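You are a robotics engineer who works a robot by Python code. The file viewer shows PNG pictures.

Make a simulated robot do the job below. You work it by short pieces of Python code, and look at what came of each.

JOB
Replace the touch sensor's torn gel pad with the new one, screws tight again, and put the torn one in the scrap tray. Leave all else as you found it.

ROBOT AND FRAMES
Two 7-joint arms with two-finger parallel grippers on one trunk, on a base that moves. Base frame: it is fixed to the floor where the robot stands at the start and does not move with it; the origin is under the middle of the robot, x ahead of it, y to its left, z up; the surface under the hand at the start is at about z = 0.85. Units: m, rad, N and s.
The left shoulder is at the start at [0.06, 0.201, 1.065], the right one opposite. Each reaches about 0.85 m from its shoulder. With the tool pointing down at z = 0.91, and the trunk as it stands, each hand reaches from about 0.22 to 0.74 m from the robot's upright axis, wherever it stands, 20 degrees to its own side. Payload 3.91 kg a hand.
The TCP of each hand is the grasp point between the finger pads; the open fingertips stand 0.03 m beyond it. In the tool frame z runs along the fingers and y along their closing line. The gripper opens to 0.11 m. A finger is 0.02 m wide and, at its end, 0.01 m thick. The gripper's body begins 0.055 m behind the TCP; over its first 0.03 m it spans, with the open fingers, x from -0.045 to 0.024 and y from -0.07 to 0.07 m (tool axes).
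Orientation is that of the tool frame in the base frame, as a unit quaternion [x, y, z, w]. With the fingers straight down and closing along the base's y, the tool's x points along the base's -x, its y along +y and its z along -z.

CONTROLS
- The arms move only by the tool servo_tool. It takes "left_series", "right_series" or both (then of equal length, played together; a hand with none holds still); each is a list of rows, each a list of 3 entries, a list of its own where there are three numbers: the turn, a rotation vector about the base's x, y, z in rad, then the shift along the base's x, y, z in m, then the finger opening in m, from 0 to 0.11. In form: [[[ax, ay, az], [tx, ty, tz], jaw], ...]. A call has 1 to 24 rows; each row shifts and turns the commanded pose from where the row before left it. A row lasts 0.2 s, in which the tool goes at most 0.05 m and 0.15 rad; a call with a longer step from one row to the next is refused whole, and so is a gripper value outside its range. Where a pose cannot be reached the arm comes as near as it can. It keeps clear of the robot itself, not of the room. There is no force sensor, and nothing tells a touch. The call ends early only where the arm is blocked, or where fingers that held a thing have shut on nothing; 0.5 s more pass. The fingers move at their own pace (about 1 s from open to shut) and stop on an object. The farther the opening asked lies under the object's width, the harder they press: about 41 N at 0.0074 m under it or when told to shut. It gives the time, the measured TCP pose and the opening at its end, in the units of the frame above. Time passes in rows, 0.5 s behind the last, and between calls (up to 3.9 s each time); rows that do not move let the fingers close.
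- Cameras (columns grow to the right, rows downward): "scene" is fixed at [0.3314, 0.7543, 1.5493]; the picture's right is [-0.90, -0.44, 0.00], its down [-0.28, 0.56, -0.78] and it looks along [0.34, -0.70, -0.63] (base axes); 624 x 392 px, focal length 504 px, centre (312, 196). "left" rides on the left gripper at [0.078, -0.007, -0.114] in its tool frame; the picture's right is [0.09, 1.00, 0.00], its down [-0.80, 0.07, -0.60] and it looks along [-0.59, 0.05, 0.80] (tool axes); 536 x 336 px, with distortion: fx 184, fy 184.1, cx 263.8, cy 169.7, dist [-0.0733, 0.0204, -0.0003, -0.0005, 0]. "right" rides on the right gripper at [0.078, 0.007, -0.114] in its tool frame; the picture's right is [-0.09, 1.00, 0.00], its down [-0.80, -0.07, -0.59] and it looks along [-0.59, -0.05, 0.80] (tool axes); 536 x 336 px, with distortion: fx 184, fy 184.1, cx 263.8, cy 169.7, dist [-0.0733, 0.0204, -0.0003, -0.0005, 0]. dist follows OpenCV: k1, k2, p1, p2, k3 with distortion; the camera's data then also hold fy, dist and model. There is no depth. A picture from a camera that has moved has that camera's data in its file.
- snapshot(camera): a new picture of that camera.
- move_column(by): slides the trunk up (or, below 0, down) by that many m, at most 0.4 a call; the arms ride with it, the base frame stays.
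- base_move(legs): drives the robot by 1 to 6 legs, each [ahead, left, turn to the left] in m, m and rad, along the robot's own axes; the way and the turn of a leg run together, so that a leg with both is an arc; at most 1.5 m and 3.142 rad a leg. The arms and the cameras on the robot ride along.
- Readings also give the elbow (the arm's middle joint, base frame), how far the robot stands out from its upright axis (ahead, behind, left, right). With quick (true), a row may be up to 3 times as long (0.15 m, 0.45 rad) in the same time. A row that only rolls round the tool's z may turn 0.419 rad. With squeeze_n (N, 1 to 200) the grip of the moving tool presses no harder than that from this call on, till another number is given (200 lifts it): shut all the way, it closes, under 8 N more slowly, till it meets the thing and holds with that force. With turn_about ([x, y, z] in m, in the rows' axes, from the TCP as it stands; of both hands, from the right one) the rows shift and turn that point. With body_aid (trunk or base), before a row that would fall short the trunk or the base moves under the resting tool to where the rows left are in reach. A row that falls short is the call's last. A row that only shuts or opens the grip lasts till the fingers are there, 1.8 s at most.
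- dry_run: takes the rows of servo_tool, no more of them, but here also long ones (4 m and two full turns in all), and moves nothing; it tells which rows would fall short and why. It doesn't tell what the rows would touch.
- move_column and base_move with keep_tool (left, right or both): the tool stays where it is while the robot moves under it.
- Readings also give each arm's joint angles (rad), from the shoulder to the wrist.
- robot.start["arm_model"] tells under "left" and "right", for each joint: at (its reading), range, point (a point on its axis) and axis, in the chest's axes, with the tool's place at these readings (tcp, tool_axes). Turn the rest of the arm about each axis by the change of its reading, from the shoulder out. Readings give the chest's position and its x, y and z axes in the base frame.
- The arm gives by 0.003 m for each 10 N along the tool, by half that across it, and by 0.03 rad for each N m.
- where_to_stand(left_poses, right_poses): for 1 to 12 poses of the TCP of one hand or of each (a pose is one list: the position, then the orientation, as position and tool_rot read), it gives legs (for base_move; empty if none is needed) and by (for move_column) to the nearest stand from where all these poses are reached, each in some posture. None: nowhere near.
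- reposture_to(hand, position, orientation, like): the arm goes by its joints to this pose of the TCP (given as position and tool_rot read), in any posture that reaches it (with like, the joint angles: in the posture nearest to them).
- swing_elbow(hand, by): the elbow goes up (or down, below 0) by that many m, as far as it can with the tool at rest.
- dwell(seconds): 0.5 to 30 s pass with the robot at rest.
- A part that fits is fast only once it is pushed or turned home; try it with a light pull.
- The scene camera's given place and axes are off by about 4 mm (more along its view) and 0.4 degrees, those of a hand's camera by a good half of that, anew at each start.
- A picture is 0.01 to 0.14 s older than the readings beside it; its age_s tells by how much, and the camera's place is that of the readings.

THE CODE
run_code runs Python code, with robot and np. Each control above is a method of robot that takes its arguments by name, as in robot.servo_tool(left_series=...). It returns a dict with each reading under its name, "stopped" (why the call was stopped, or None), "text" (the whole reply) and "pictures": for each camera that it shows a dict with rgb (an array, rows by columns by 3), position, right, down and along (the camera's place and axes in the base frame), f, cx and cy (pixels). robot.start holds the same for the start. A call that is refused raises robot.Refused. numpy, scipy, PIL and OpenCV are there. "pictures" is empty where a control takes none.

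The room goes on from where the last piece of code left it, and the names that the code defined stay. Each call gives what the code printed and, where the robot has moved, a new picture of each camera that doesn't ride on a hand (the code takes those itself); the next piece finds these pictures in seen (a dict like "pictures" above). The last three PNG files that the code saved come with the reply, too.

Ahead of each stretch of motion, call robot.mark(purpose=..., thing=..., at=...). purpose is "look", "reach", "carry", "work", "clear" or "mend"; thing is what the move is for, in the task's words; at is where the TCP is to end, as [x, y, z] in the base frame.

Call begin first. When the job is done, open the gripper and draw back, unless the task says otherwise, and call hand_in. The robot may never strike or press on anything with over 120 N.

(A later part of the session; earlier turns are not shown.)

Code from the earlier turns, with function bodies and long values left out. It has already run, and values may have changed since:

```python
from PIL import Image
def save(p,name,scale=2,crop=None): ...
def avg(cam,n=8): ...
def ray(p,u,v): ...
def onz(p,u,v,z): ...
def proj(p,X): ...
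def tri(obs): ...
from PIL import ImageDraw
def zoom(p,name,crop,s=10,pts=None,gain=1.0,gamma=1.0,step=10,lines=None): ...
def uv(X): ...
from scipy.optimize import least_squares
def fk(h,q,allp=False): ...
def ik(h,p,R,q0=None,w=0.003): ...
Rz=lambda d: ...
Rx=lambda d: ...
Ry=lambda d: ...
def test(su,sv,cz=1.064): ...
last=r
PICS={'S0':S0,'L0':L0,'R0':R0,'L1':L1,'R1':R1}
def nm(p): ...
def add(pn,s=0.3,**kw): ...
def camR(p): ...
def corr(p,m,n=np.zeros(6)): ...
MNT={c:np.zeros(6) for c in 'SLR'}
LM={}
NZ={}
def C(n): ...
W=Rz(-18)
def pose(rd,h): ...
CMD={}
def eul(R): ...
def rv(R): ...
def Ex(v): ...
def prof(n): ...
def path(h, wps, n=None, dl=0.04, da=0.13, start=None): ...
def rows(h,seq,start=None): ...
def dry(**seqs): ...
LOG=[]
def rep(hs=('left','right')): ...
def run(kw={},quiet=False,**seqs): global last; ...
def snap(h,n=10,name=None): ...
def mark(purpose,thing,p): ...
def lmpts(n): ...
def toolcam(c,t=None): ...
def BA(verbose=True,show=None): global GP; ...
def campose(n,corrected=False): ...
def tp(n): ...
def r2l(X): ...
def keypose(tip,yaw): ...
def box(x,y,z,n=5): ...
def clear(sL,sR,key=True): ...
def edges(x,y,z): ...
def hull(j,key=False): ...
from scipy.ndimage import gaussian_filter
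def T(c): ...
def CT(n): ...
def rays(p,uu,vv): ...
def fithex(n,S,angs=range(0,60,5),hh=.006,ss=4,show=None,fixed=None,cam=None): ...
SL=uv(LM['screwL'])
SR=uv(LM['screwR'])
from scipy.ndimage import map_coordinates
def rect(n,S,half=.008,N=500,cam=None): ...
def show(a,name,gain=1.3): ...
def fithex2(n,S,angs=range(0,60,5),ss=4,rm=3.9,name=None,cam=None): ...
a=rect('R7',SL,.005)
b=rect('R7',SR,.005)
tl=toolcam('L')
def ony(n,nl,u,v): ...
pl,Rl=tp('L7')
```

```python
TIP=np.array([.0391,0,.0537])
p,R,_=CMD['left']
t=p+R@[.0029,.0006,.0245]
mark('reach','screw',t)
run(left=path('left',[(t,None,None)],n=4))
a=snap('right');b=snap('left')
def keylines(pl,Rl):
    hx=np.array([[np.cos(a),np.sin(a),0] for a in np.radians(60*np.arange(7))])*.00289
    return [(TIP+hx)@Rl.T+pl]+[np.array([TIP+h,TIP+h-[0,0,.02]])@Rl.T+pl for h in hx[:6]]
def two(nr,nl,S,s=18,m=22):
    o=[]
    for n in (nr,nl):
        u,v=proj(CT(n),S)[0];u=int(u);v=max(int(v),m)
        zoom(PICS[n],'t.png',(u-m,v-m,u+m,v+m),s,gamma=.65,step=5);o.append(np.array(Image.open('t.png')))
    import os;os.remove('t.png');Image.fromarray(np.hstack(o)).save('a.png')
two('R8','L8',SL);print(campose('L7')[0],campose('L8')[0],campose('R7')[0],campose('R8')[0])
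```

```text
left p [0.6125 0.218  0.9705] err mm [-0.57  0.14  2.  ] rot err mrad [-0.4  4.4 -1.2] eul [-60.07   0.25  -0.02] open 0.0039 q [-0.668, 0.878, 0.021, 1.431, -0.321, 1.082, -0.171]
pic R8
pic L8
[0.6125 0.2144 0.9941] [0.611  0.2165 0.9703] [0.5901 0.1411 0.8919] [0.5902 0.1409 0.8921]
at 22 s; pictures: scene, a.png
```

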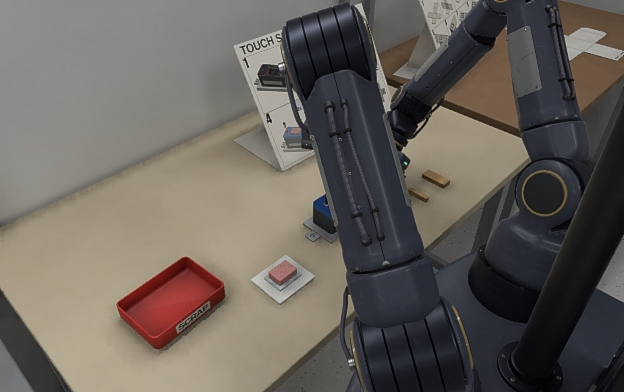

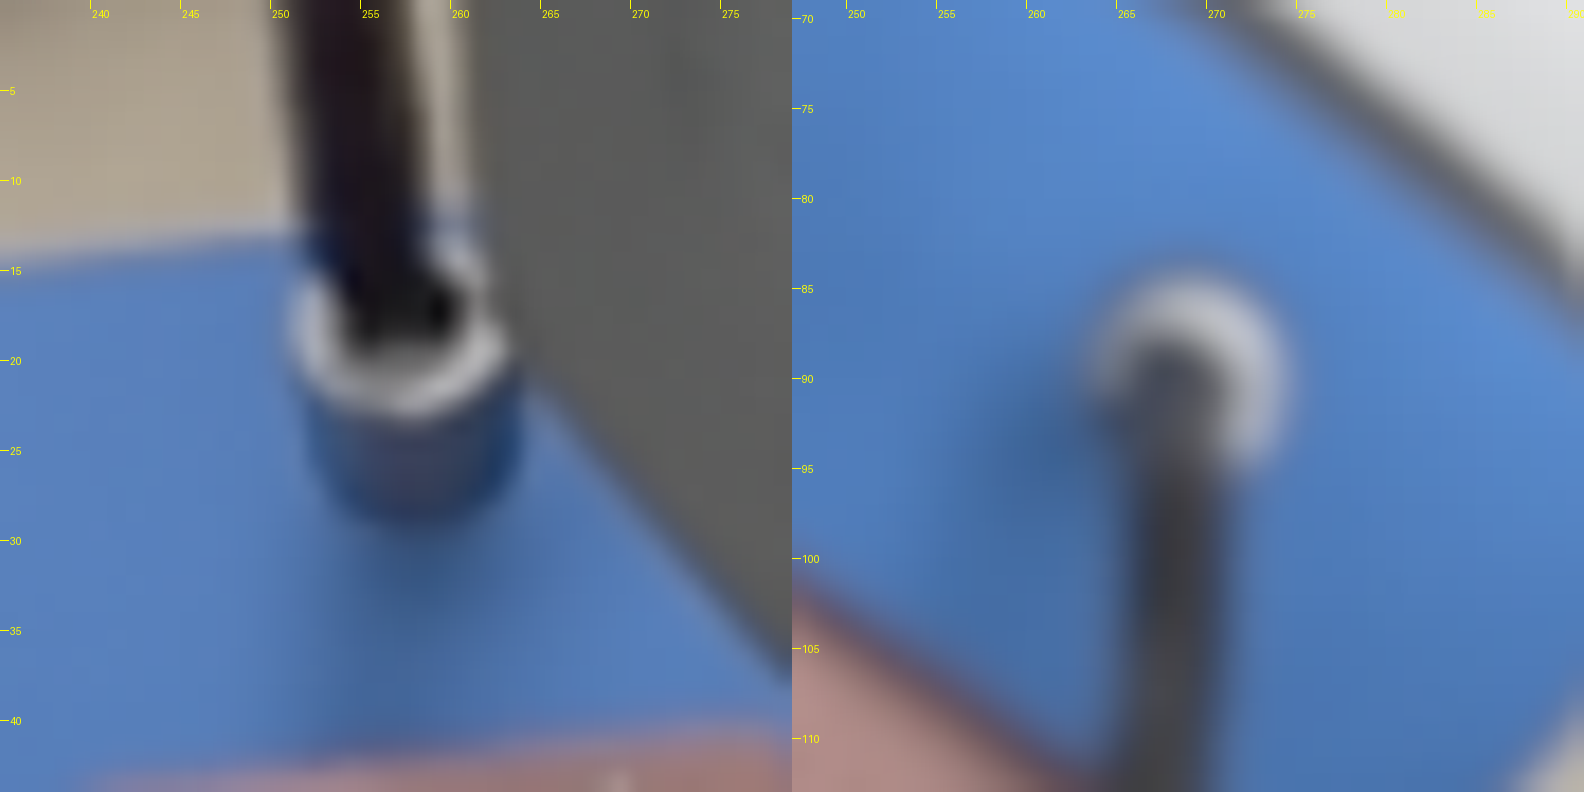

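```python
def patch(c,X,half,N=21,sh=(0,0)):
    g=np.linspace(-half,half,N);a,b=np.meshgrid(g,g);m=(a*a+b*b<=half*half*1.01)
    return proj(c,np.stack([X[0]+a[m],X[1]+b[m],np.full(m.sum(),X[2])],1))-.5,a[m]/half,b[m]/half
from scipy.ndimage import spline_filter
SPL={}
def samp(n,q,blur=0):
    if (n,blur) not in SPL: SPL[n,blur]=[spline_filter(gaussian_filter(PICS[n]['rgb'][...,k],blur) if blur else PICS[n]['rgb'][...,k],3) for k in range(3)]
    return np.stack([map_coordinates(s,[q[:,1],q[:,0]],order=3,prefilter=False,mode='nearest') for s in SPL[n,blur]],1)
def track(ref,n,X,half,srch=3):
    cr,cn=CT(ref),CT(n);qr,a,b=patch(cr,X,half);qn,_,_=patch(cn,X,half)
    if qn.min()<1 or qn[:,0].max()>534 or qn[:,1].max()>334 or qr.min()<0: return None,1
    Tm=samp(ref,qr,1.0 if (ref[0]=='R' and n[0]=='L') else 0);bl=1.0 if (ref[0]=='L' and n[0]=='R') else 0
    A=[np.stack([Tm[:,k],Tm[:,k]*a,Tm[:,k]*b,np.ones(len(a))],1) for k in range(3)];Q=[np.linalg.qr(x)[0] for x in A]
    def res(d):
        I=samp(n,qn+d,bl);return np.concatenate([I[:,k]-Q[k]@(Q[k].T@I[:,k]) for k in range(3)])/np.sqrt(((I-I.mean(0))**2).sum())
    d0=min([(np.sum(res(np.array([i,j],float))**2),i,j) for i in range(-srch,srch+1) for j in range(-srch,srch+1)])
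    s=least_squares(res,np.array(d0[1:],float)+.01);return proj(cn,X)[0]+s.x,np.sqrt(2*s.cost)
FEAT={'tearC':((.5935,.2075,uv(LM['tear'])[2]),.013),'sR':(SR,.0065),'sL':(SL,.0065),'pl_c':(uv(LM['pl_c']),.008),'pl_d':(uv(LM['pl_d']),.008),'pl_b':(uv(LM['pl_b']),.006),'pl_a':(uv(LM['pl_a']),.006),
      'tabL_c':(uv(LM['tabL_c']),.008),'tabL_d':(uv(LM['tabL_d']),.008)}
for i,(a_,b_) in enumerate([(-1,-1),(1,-1),(1,1),(-1,1)]):
    FEAT['cov%d'%i]=((.5932+a_*.027,.2076+b_*.054,.908),.009);FEAT['opad%d'%i]=((.5932+a_*.015,.2076+b_*.021,.9135),.006)
def loc(n,ref,keys=None,thr=.22,verbose=True,extra=[]):
    O=list(extra)
    for k in keys or FEAT:
        X,h=FEAT[k];X=np.array(X);q,e=track(ref,n,X,h)
        if e<thr: O.append((k,X,q,.06+e*.8))
    def f(x):
        c=T(corr(PICS[n],MNT[n[0]],x));return np.concatenate([(proj(c,X)[0]-q)/s for k,X,q,s in O]+[x/np.array([.001]*3+[.0015]*3)])
    s=least_squares(f,np.zeros(6),x_scale=1e-3,loss='soft_l1');NZ[n]=s.x;c=CT(n)
    if verbose: print(n,'nz',np.round(s.x*1e3,2),' '.join('%s(%.2f,%.2f|%.2f)'%(k,*(proj(c,X)[0]-q),(s_-.06)/.8) for k,X,q,s_ in O))
    p,R=tp(n);print(' tool',p,np.round(eul(R),2),'minus cmd',np.round((p-PICS[n]['cmd'][0])*1e3,2),'minus reading',np.round((p-W.T@PICS[n]['tp'])*1e3,2));return p,R
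pl,Rl=loc('L8','L7',['tearC','sR','pl_c','pl_d','tabL_c','tabL_d','opad0','opad3','cov0']);print('tip-socket mm',(pl+Rl@TIP-SL)*1e3)
loc('R8','R7',['tearC','sR','pl_a','pl_b','cov0','cov1','cov3','opad0','opad1']);
def two(nr,nl,S,s=18,m=22,ov=True):
    o=[];pl,Rl=tp(nl)
    ci=np.array([[np.cos(a),np.sin(a),0] for a in np.radians(np.arange(0,361,15))])*.005+S
    for n in (nr,nl):
        u,v=proj(CT(n),S)[0];u=int(u);v=max(int(v),m)
        zoom(PICS[n],'t.png',(u-m,v-m,u+m,v+m),s,gamma=.65,step=5,lines=[proj(CT(n),l) for l in keylines(pl,Rl)+[ci]] if ov else None);o.append(np.array(Image.open('t.png')))
    import os;os.remove('t.png');Image.fromarray(np.hstack(o)).save('a.png')
two('R8','L8',SL)
```

```text
L8 nz [ 0.43 -0.51 -0.04  0.03 -2.14 -1.79] pl_c(0.10,0.26|0.07) pl_d(-0.00,-0.06|0.10) tabL_c(0.01,-0.05|0.06) tabL_d(0.03,0.01|0.07) opad0(0.03,0.08|0.07) opad3(-0.08,0.00|0.07) cov0(-0.06,-0.11|0.05)
 tool [0.6117 0.2162 0.9703] [-60.     0.08   0.01] minus cmd [-1.38 -1.71  1.83] minus reading [-0.81 -1.85 -0.17]
tip-socket mm [-0.9635 -0.418   2.7684]
R8 nz [-0.25 -0.15  0.43 -1.15 -0.11  0.07] tearC(-0.04,0.06|0.13) pl_a(0.00,0.03|0.07) pl_b(0.20,0.26|0.19) cov0(-0.02,-0.01|0.07) cov1(0.03,-0.00|0.10) cov3(0.01,-0.00|0.03) opad0(0.03,-0.07|0.06) opad1(-0.55,-0.00|0.15)
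 tool [0.5901 0.1406 0.8925] [-89.73   0.3   45.11] minus cmd [-3.89  0.57 -0.52] minus reading [ 0.43  0.18 -0.12]
at 22 s; pictures: a.png
```

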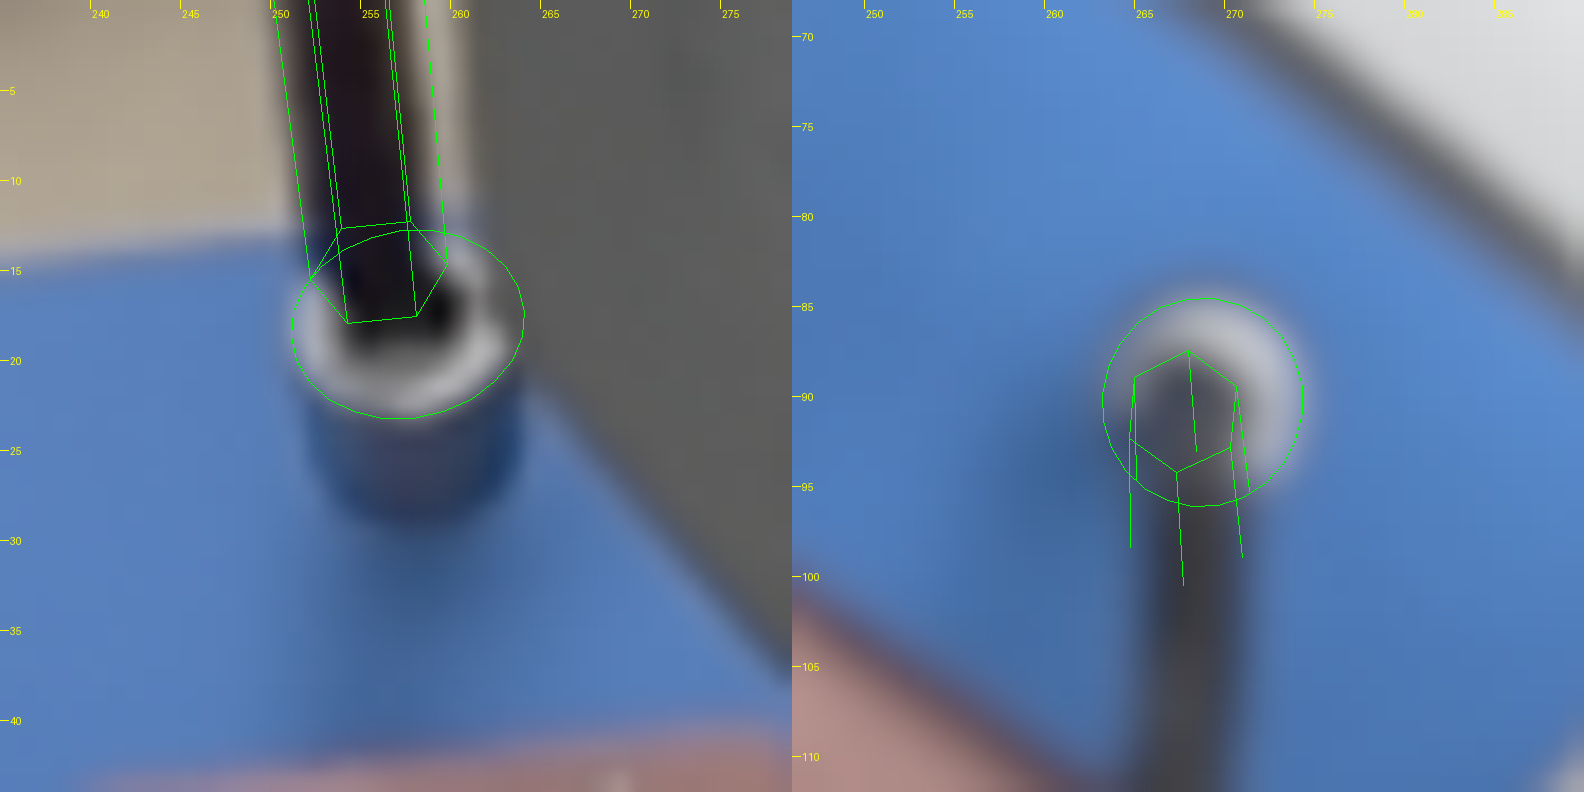

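```python
def nudge(h,d,n=1,jaw=None,**k): return run(**{h:path(h,[(CMD[h][0]+np.array(d)*1e-3,None,jaw)],n=n)},**k)
def nm_(h): return h+str(len(LOG)+1)
KL=['tearC','sR','pl_c','pl_d','tabL_c','tabL_d','opad0','opad3','cov0']
KR=['tearC','sR','pl_a','pl_b','cov0','cov1','cov3','opad0']
def check(S,refL='L7',refR='R7',kl=KL,kr=KR,ov=True):
    snap('right');snap('left')
    pl,Rl=loc(nm_('L'),refL,kl);print('tip-socket mm',np.round((pl+Rl@TIP-S)*1e3,2))
    loc(nm_('R'),refR,kr,verbose=False);two(nm_('R'),nm_('L'),S,ov=ov);return pl+Rl@TIP-S
mark('reach','screw',CMD['left'][0]+[.0011,.0004,-.006])
nudge('left',[1.1,.4,-2]);e=check(SL)
```

```text
left p [0.613  0.2172 0.9686] err mm [-1.17 -1.15  2.1 ] rot err mrad [-3.   3.3 -1.2] eul [-60.07   0.19  -0.17] open 0.0039 q [-0.665, 0.881, 0.021, 1.429, -0.323, 1.079, -0.173]
pic R9
pic L9
L9 nz [ 0.61 -0.26  0.64  0.91 -2.18 -0.51] sR(0.47,0.05|0.20) pl_c(-0.02,0.04|0.08) pl_d(0.06,0.00|0.08) tabL_c(-0.01,-0.07|0.06) tabL_d(0.08,0.05|0.07) opad0(0.06,-0.00|0.08) opad3(-0.13,0.07|0.05) cov0(-0.04,-0.21|0.05)
 tool [0.6132 0.2165 0.9681] [-60.03   0.16  -0.01] minus cmd [-1.02 -1.79  1.58] minus reading [ 0.15 -0.64 -0.52]
tip-socket mm [ 0.44 -0.11  0.53]
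 tool [0.5902 0.1406 0.8924] [-89.73   0.33  45.1 ] minus cmd [-3.84  0.57 -0.57] minus reading [ 0.38  0.14 -0.07]
at 22 s; pictures: scene, a.png
```

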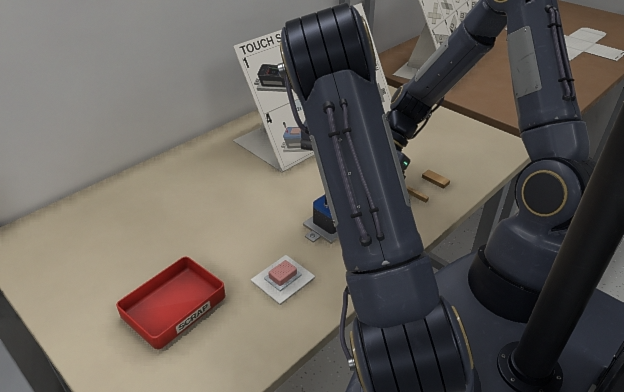

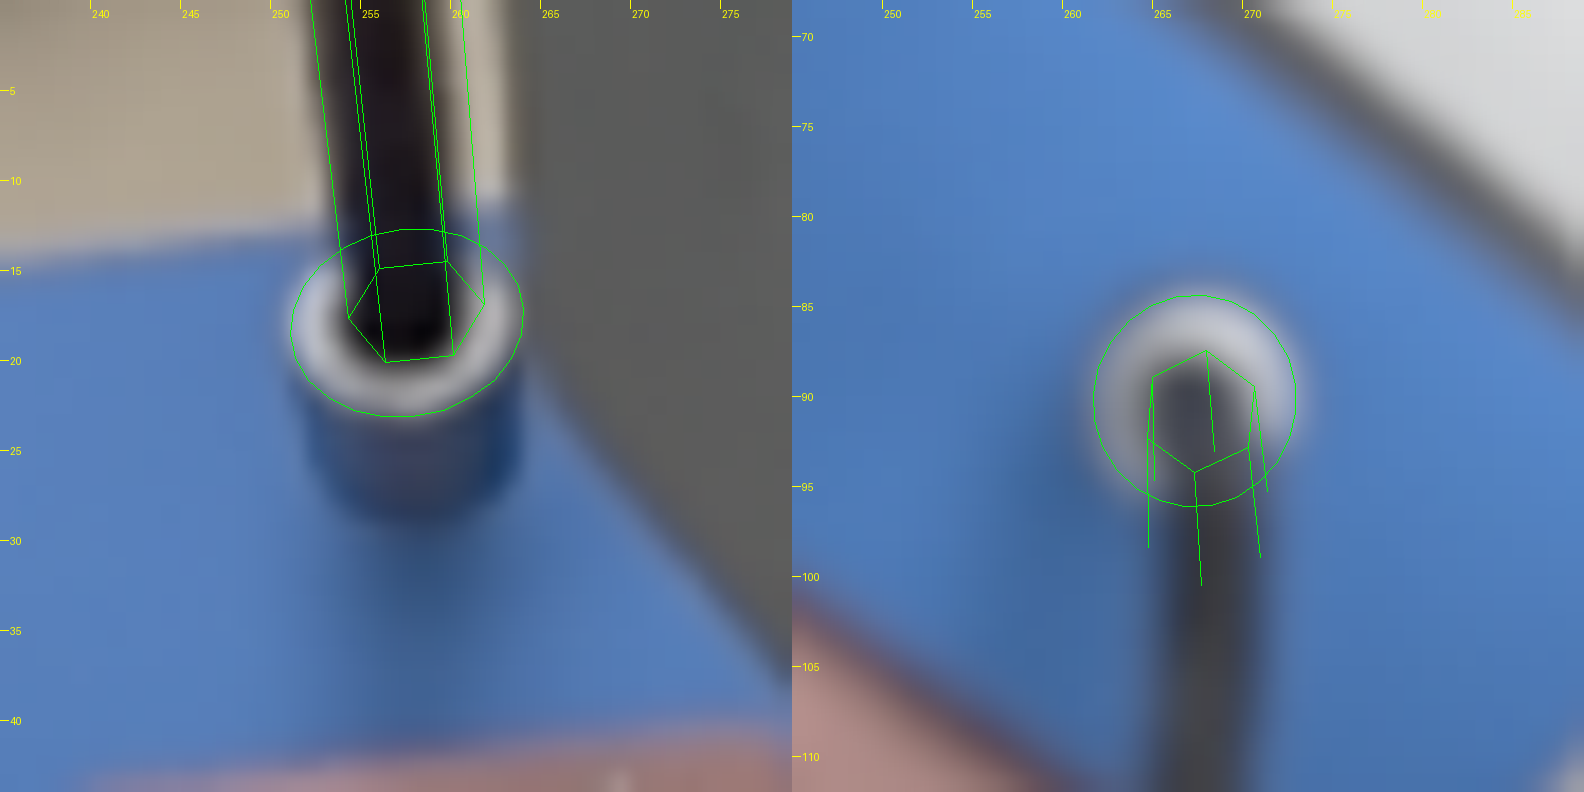

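```python
nudge('left',[-.1,.1,-4],n=2);e=check(SL)
```

```text
left p [0.6135 0.2175 0.9655] err mm [-0.56 -0.87  3.  ] rot err mrad [-3.7  1.4 -1.2] eul [-60.07   0.08  -0.21] open 0.0039 q [-0.663, 0.885, 0.019, 1.435, -0.323, 1.066, -0.173]
pic R10
pic L10
L10 nz [ 0.44 -0.29  0.19  1.23 -1.36 -1.04] sR(0.17,-0.09|0.19) pl_c(0.06,0.07|0.07) pl_d(0.02,-0.07|0.12) tabL_c(-0.01,-0.08|0.05) tabL_d(0.04,0.03|0.06) opad0(0.04,0.05|0.05) opad3(-0.09,0.15|0.07) cov0(-0.09,-0.30|0.05)
 tool [0.6128 0.2161 0.9649] [-60.     0.03  -0.22] minus cmd [-1.23 -2.3   2.36] minus reading [-0.66 -1.42 -0.64]
tip-socket mm [ 0.24 -0.72 -2.85]
 tool [0.5902 0.1404 0.8923] [-89.75   0.32  45.13] minus cmd [-3.85  0.44 -0.68] minus reading [ 0.41  0.24 -0.18]
at 23 s; pictures: scene, a.png
```

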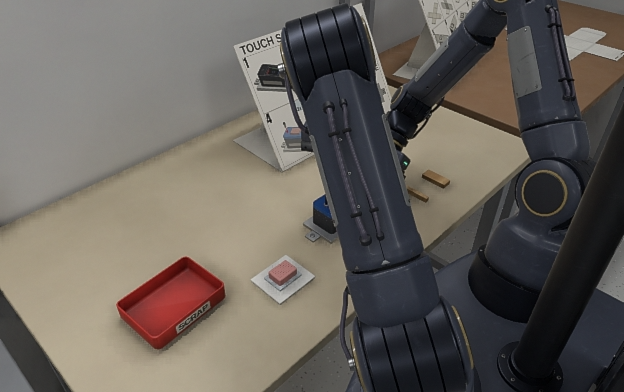

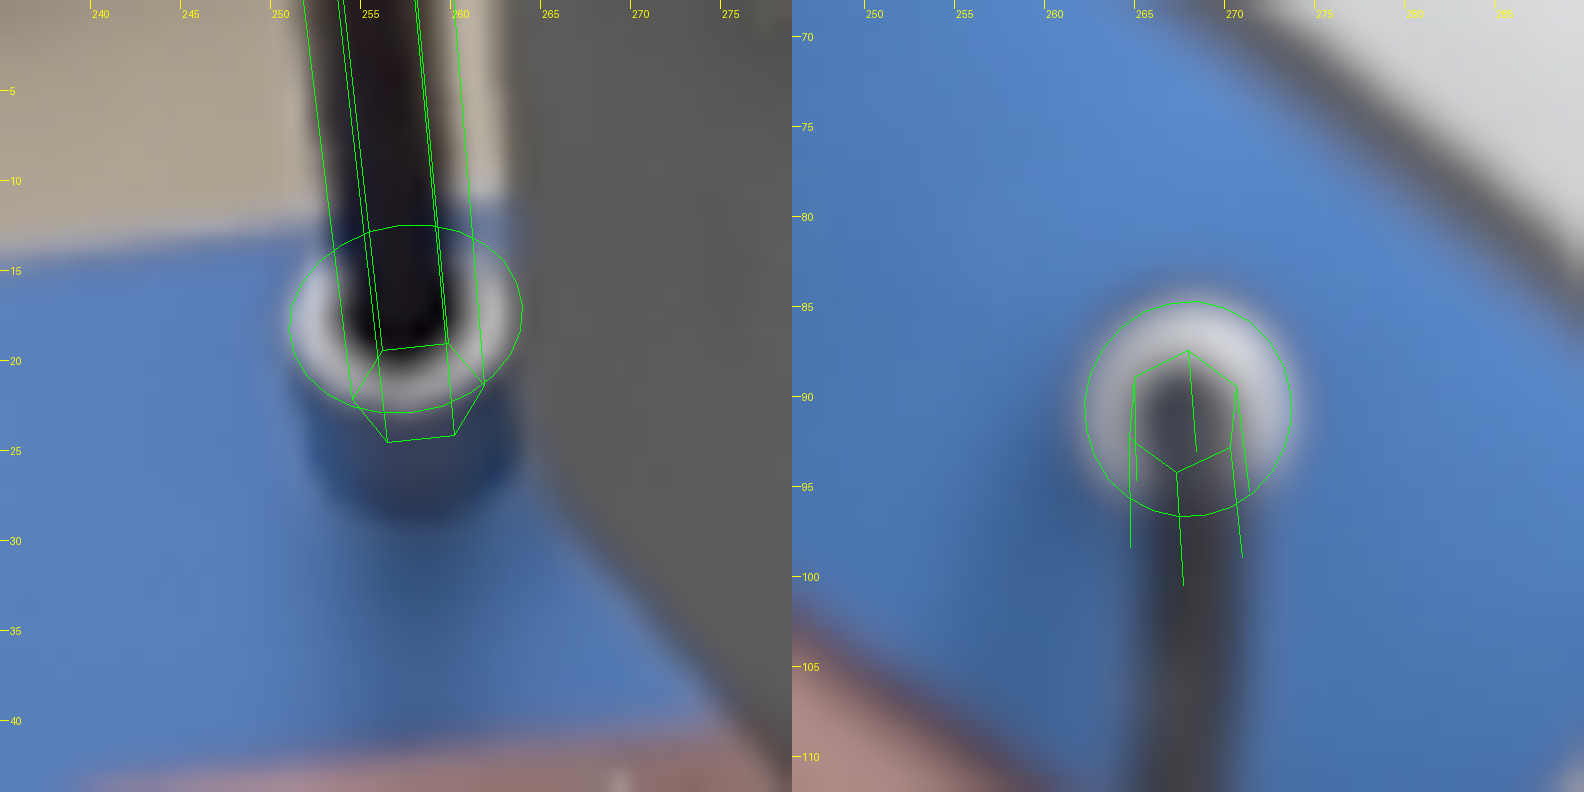

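```python
def keyfull(pl,Rl):
    hx=np.array([[0,np.sin(a),np.cos(a)] for a in np.radians(60*np.arange(7))])*.00289
    A=np.array([-.0519,0,.0204]);B=np.array([.028,0,.0204])
    return keylines(pl,Rl)+[(A+hx)@Rl.T+pl]+[np.linspace(A+h,B+h,8)@Rl.T+pl for h in hx[:6]]
o=[]
for i in (9,10):
    zoom(PICS['R%d'%i],'b.png',(235,0,385,80),9,gamma=.55,lines=[proj(CT('R%d'%i),l) for l in keyfull(*tp('L%d'%i))]);o.append(np.array(Image.open('b.png')))
Image.fromarray(np.vstack(o)).save('b.png')
```

```text
at 23 s; pictures: b.png
```

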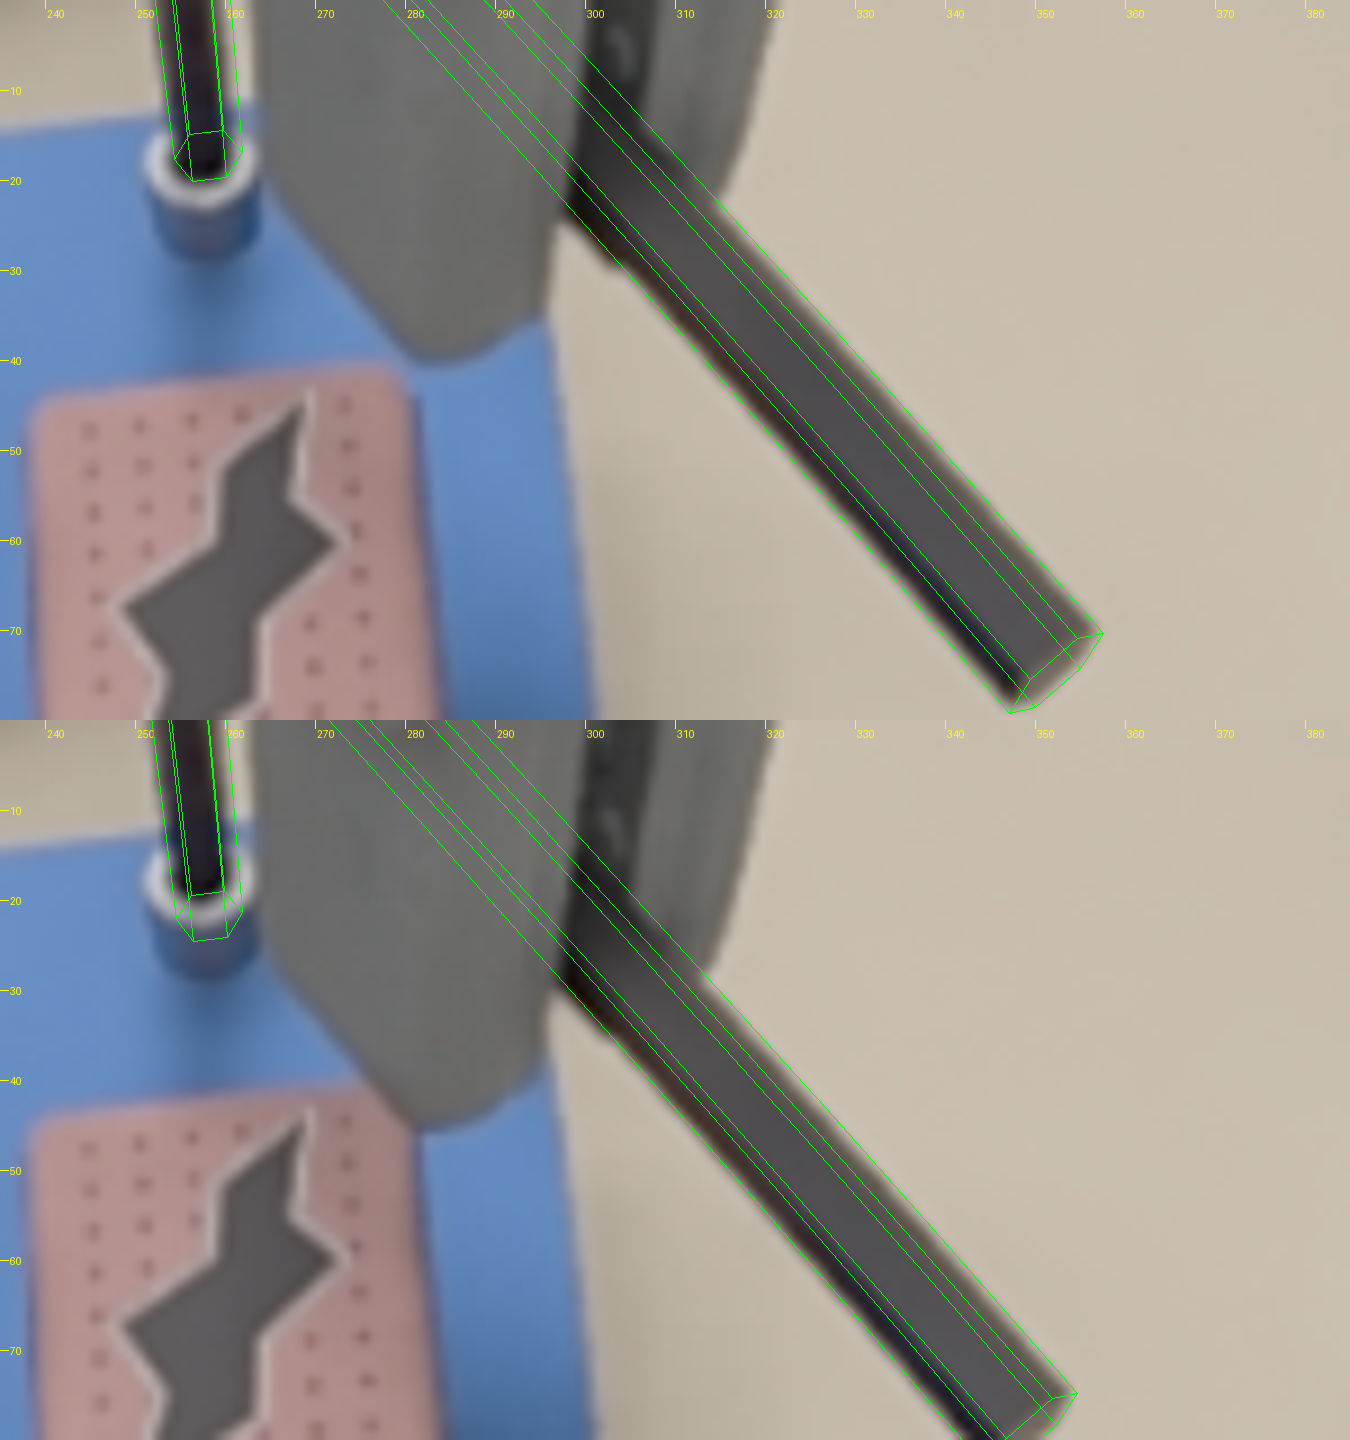

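```python
def arc(h,deg,pt,rate=7,dz=0,jaw=None,n=None,start=None):
    p,R,j=start or CMD[h];c=p+R@pt
    if n is None:
        k=abs(deg)/rate;n=int(np.ceil(k+(1.8 if k>3 else 0)))
    return [[c+[0,0,dz*s]-Rz(deg*s)@R@pt,Rz(deg*s)@R,j if jaw is None else jaw] for s in prof(n)]
s=arc('left',20,TIP,rate=5)
mark('work','screw',s[-1][0])
run(left=s);e=check(SL,kr=['sR','pl_a','pl_b','cov0','cov1','cov3','opad0'])
def kf(crop=(200,0,460,140)):
    zoom(PICS[nm_('R')],'b.png',crop,5,gamma=.55,lines=[proj(CT(nm_('R')),l) for l in keyfull(*tp(nm_('L')))],step=20)
kf()
```

```text
left p [0.6242 0.2256 0.9652] err mm [-0.25 -1.49  2.7 ] rot err mrad [-5.1 -5.1  0. ] eul [-40.    -0.29  -0.29] open 0.0039 q [-0.693, 0.883, -0.065, 1.428, -0.262, 1.052, 0.106]
pic R11
pic L11
L11 nz [-0.15  0.17 -0.14 -0.79 -0.14 -2.25] tearC(0.19,-0.13|0.12) pl_c(-0.09,0.16|0.09) pl_d(-0.06,0.08|0.08) tabL_c(0.01,-0.12|0.06) tabL_d(0.05,0.03|0.05) opad0(0.04,0.11|0.06) opad3(0.02,-0.05|0.11) cov0(-0.39,-0.24|0.09)
 tool [0.6232 0.2247 0.9647] [-40.26  -0.29  -0.36] minus cmd [-1.3  -2.38  2.22] minus reading [-1.05 -0.89 -0.48]
tip-socket mm [ 0.59 -0.81 -3.19]
 tool [0.5901 0.1406 0.8924] [-89.72   0.33  45.09] minus cmd [-3.88  0.58 -0.57] minus reading [ 0.44  0.19 -0.07]
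at 24 s; pictures: scene, a.png, b.png
```

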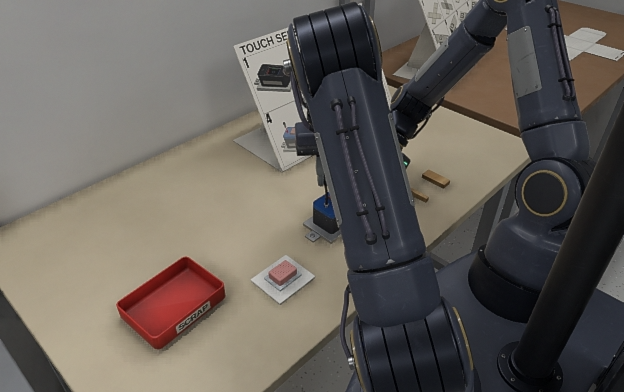

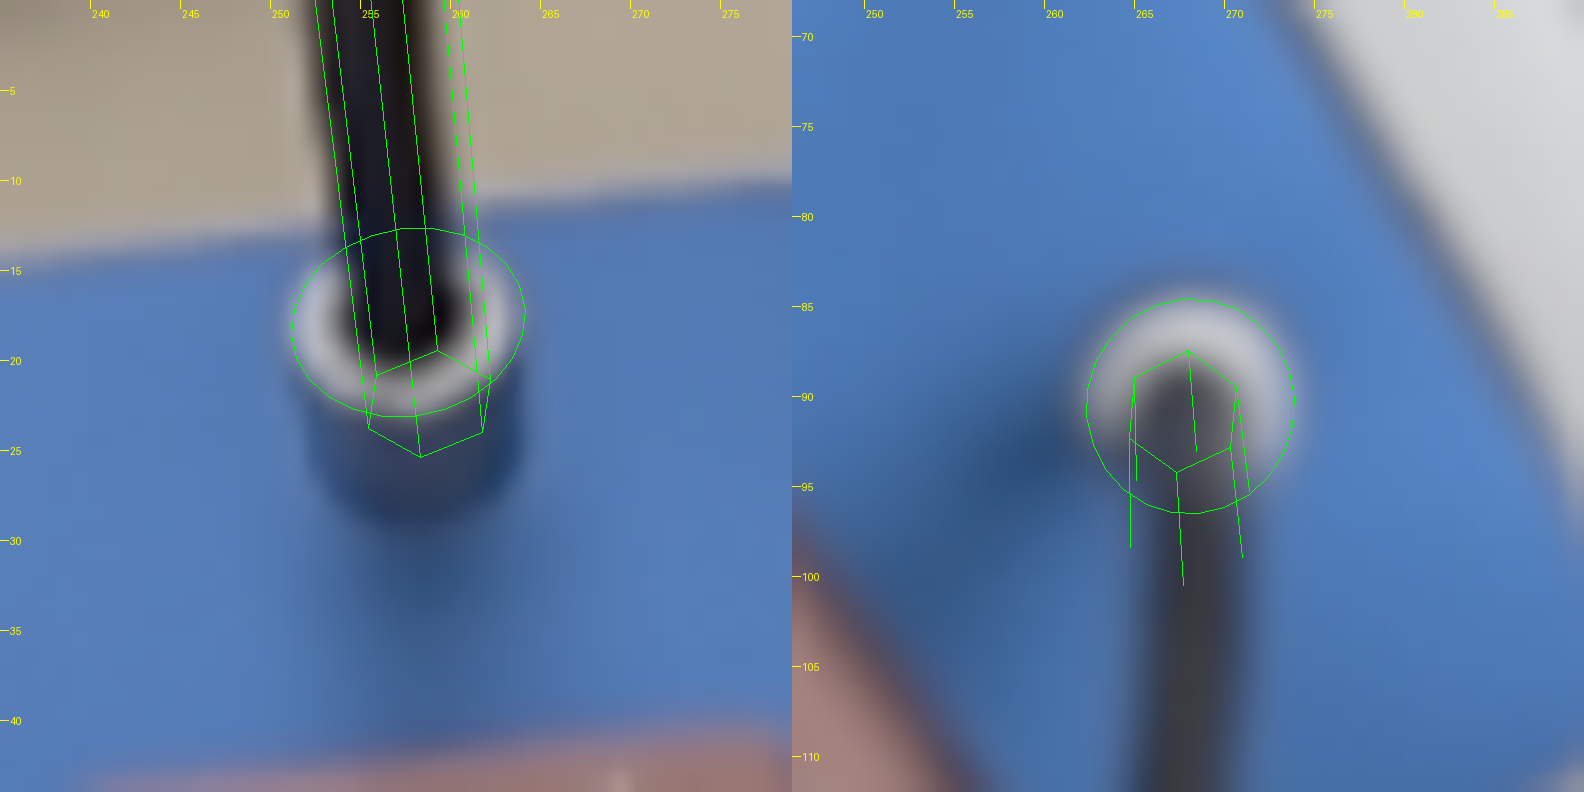

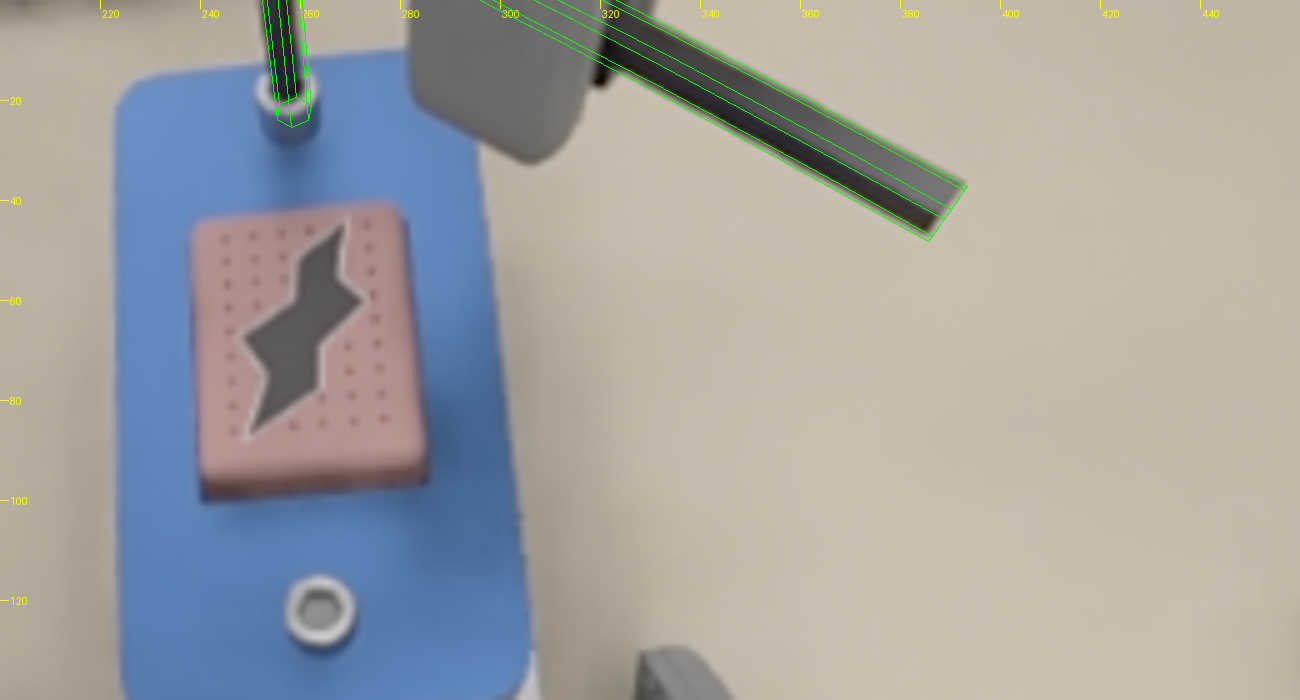

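```python
s=arc('left',150,TIP,rate=8.3,dz=.0004)
r=dry(left=s)
if 'every row' in r['text']:
    mark('work','screw',s[-1][0])
    run(left=s);e=check(SL,kl=list(FEAT),kr=['tearC','sR','pl_a','pl_b','cov0','cov1','cov3','opad0']);kf((60,0,330,140))
    save(PICS[nm_('L')],'c.png',2)
```

```text
every row is in reach
left p [0.5802 0.2884 0.9642] err mm [-0.97 -0.61  1.3 ] rot err mrad [ 2.7  0.9 -1. ] eul [109.94   0.05   0.15] open 0.0039 q [-1.117, 0.838, -0.74, 1.721, 0.276, 0.942, 2.257]
pic R12
pic L12
L12 nz [-1.56 -0.43  0.22 -3.55  0.89 -7.62] tearC(0.02,-0.09|0.19) pl_d(0.02,-0.22|0.09) tabL_d(0.03,-0.09|0.09) cov3(-0.92,2.16|0.15) opad3(0.21,1.12|0.20)
 tool [0.58   0.2888 0.9643] [109.53   0.03  -0.14] minus cmd [-1.15 -0.23  1.41] minus reading [-0.18  0.38  0.11]
tip-socket mm [ 0.02  1.32 -3.2 ]
 tool [0.59   0.1408 0.8924] [-89.75   0.31  45.05] minus cmd [-3.99  0.79 -0.56] minus reading [ 0.46  0.33 -0.26]
at 29 s; pictures: scene, a.png, b.png, c.png
```

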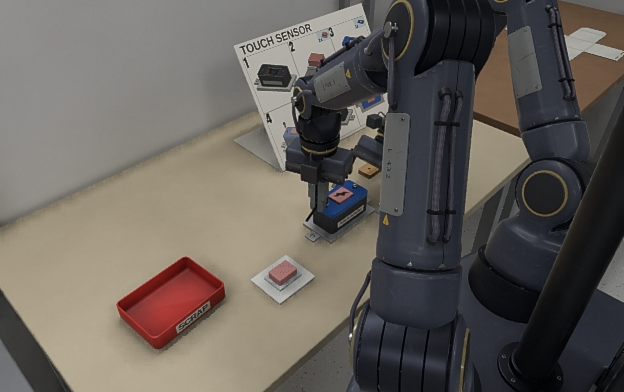

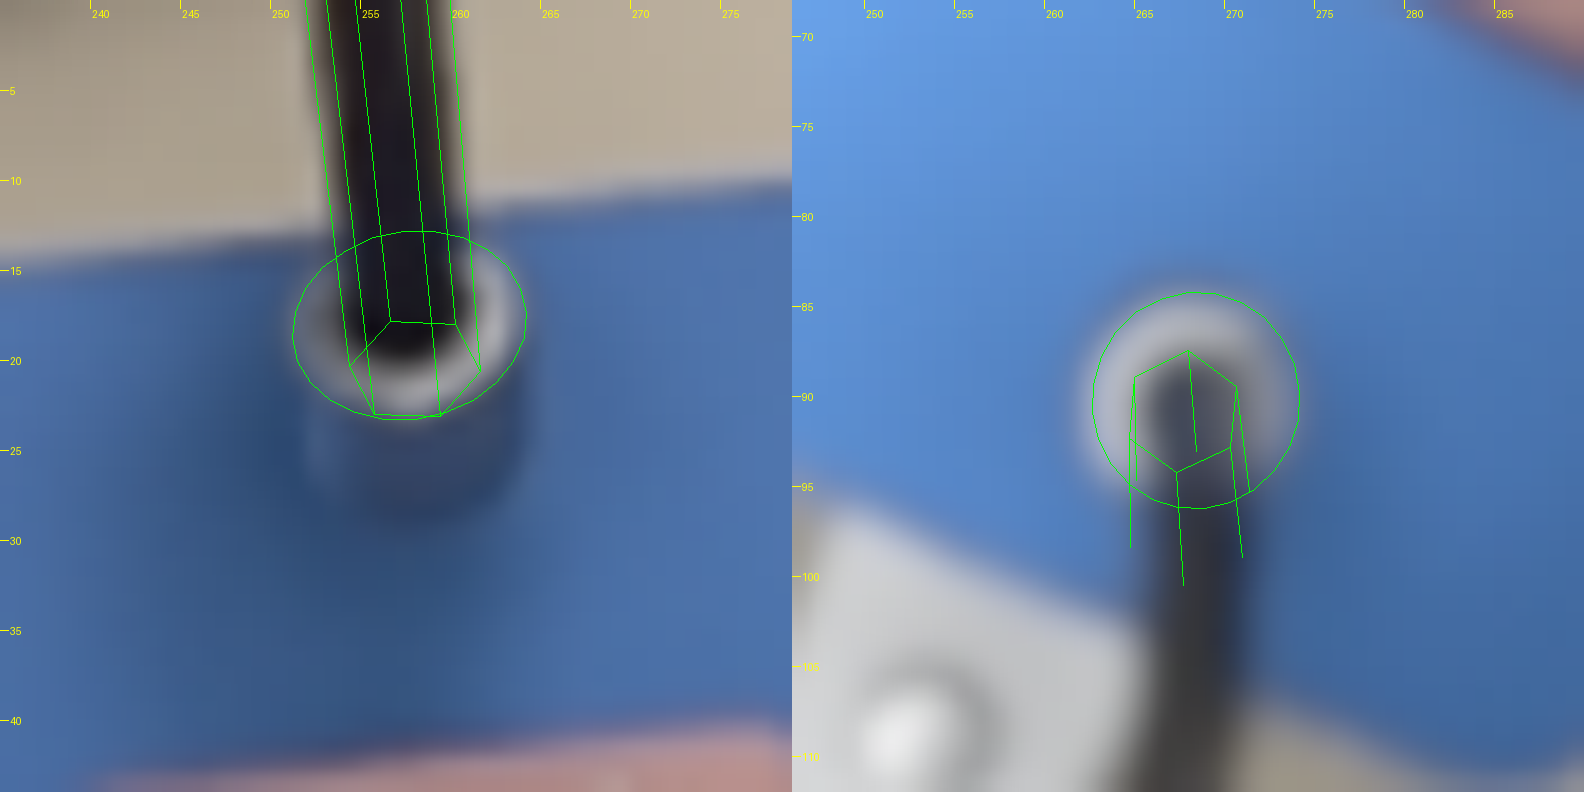

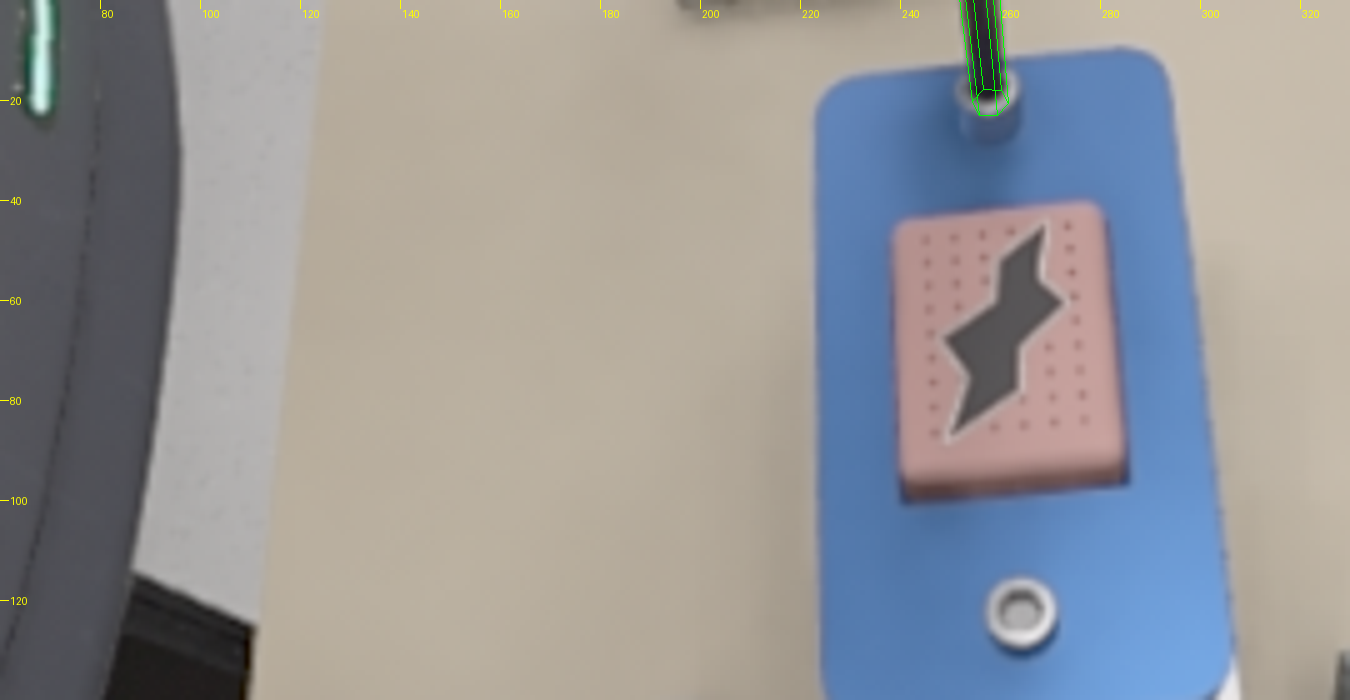

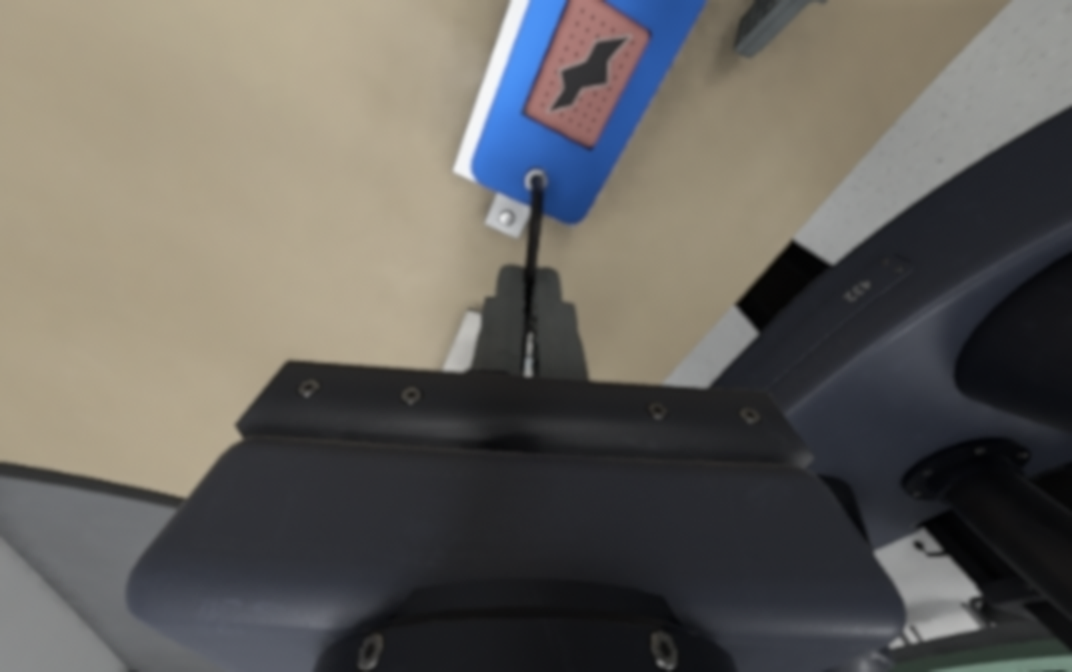

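```python
mark('clear','screw',CMD['left'][0]+[0,0,.022])
nudge('left',[0,0,22],n=3)
snap('right',16);snap('left')
loc('R13','R7',KR);q,e=track('R7','R13',SL,.0055);o,d=ray(CT('R13'),*q);X=o+d*(SL[1]-o[1])/d[1];print(X,e,(X-SL)*1e3)
fithex2('R13',X,name='a.png')
zoom(PICS['L13'],'b.png',(215,0,335,150),8,gamma=.7,pts=lmpts('L13'),lines=[proj(tl,l) for l in keylines(np.zeros(3),np.eye(3))])
print(last['text'])
```

```text
left p [0.5802 0.2881 0.9857] err mm [-0.97 -0.92  0.8 ] rot err mrad [ 2.7  0.9 -3.8] eul [109.78   0.05   0.15] open 0.0039 q [-1.141, 0.805, -0.759, 1.7, 0.255, 0.998, 2.271]
pic R13
pic L13
R13 nz [-0.87  0.08  0.32 -1.02  0.47 -2.31] tearC(0.01,0.02|0.10) pl_a(0.04,0.02|0.07) cov0(-0.21,-0.04|0.11) cov1(-0.15,0.23|0.20) cov3(0.01,0.03|0.06) opad0(0.18,-0.37|0.13)
 tool [0.5906 0.1404 0.8923] [-89.74   0.28  45.09] minus cmd [-3.35  0.41 -0.74] minus reading [-0.99 -0.09 -0.54]
[0.593  0.2505 0.9142] 0.17381286786147035 [-0.0015  0.      0.3296]
R13 0:4.8 5:5.0 10:5.3 15:5.7 20:6.0 25:6.1 30:6.1 35:6.0 40:5.8 45:5.5 50:5.2 55:4.9
 fit cx,cy,ang,af,depth,blur [-0.03 -0.    0.99  5.68  4.23  0.88] rms 4.79
 centre [0.593  0.2505 0.9142] [256.7753  17.1966]
t: 29.7
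left_position: [0.6408, 0.0947, 0.9857]
left_tool_rot: [0.718, -0.696, -0.001, -0.001]
left_opening: 0.0039
left_joint angles: [-1.141, 0.805, -0.759, 1.7, 0.255, 0.998, 2.271]
left_elbow: [0.4318, 0.2595, 1.3582]
right_position: [0.6061, -0.0492, 0.8928]
right_tool_rot: [0.746, 0.545, 0.309, -0.227]
right_opening: 0.1097
right_joint angles: [0.204, 0.644, -0.117, 1.902, 0.66, 0.864, 0.754]
right_elbow: [0.3998, -0.1606, 1.304]
left joints allow a turn about the tool's z of: [6.283, -1.396]
trunk travel left (down, up): [-0.509, 0.081]
robot x, y, heading: [0.2574, 0.2401, -0.318]
stands out: [0.492, 0.287, 0.293, 0.398]
chest position: [0.2574, 0.2368, 1.065]
chest axes: [[0.9498, -0.3127, -0.0018], [0.3127, 0.9498, 0.001], [0.0014, -0.0015, 1.0]]
at 30 s; pictures: scene, a.png, b.png
```

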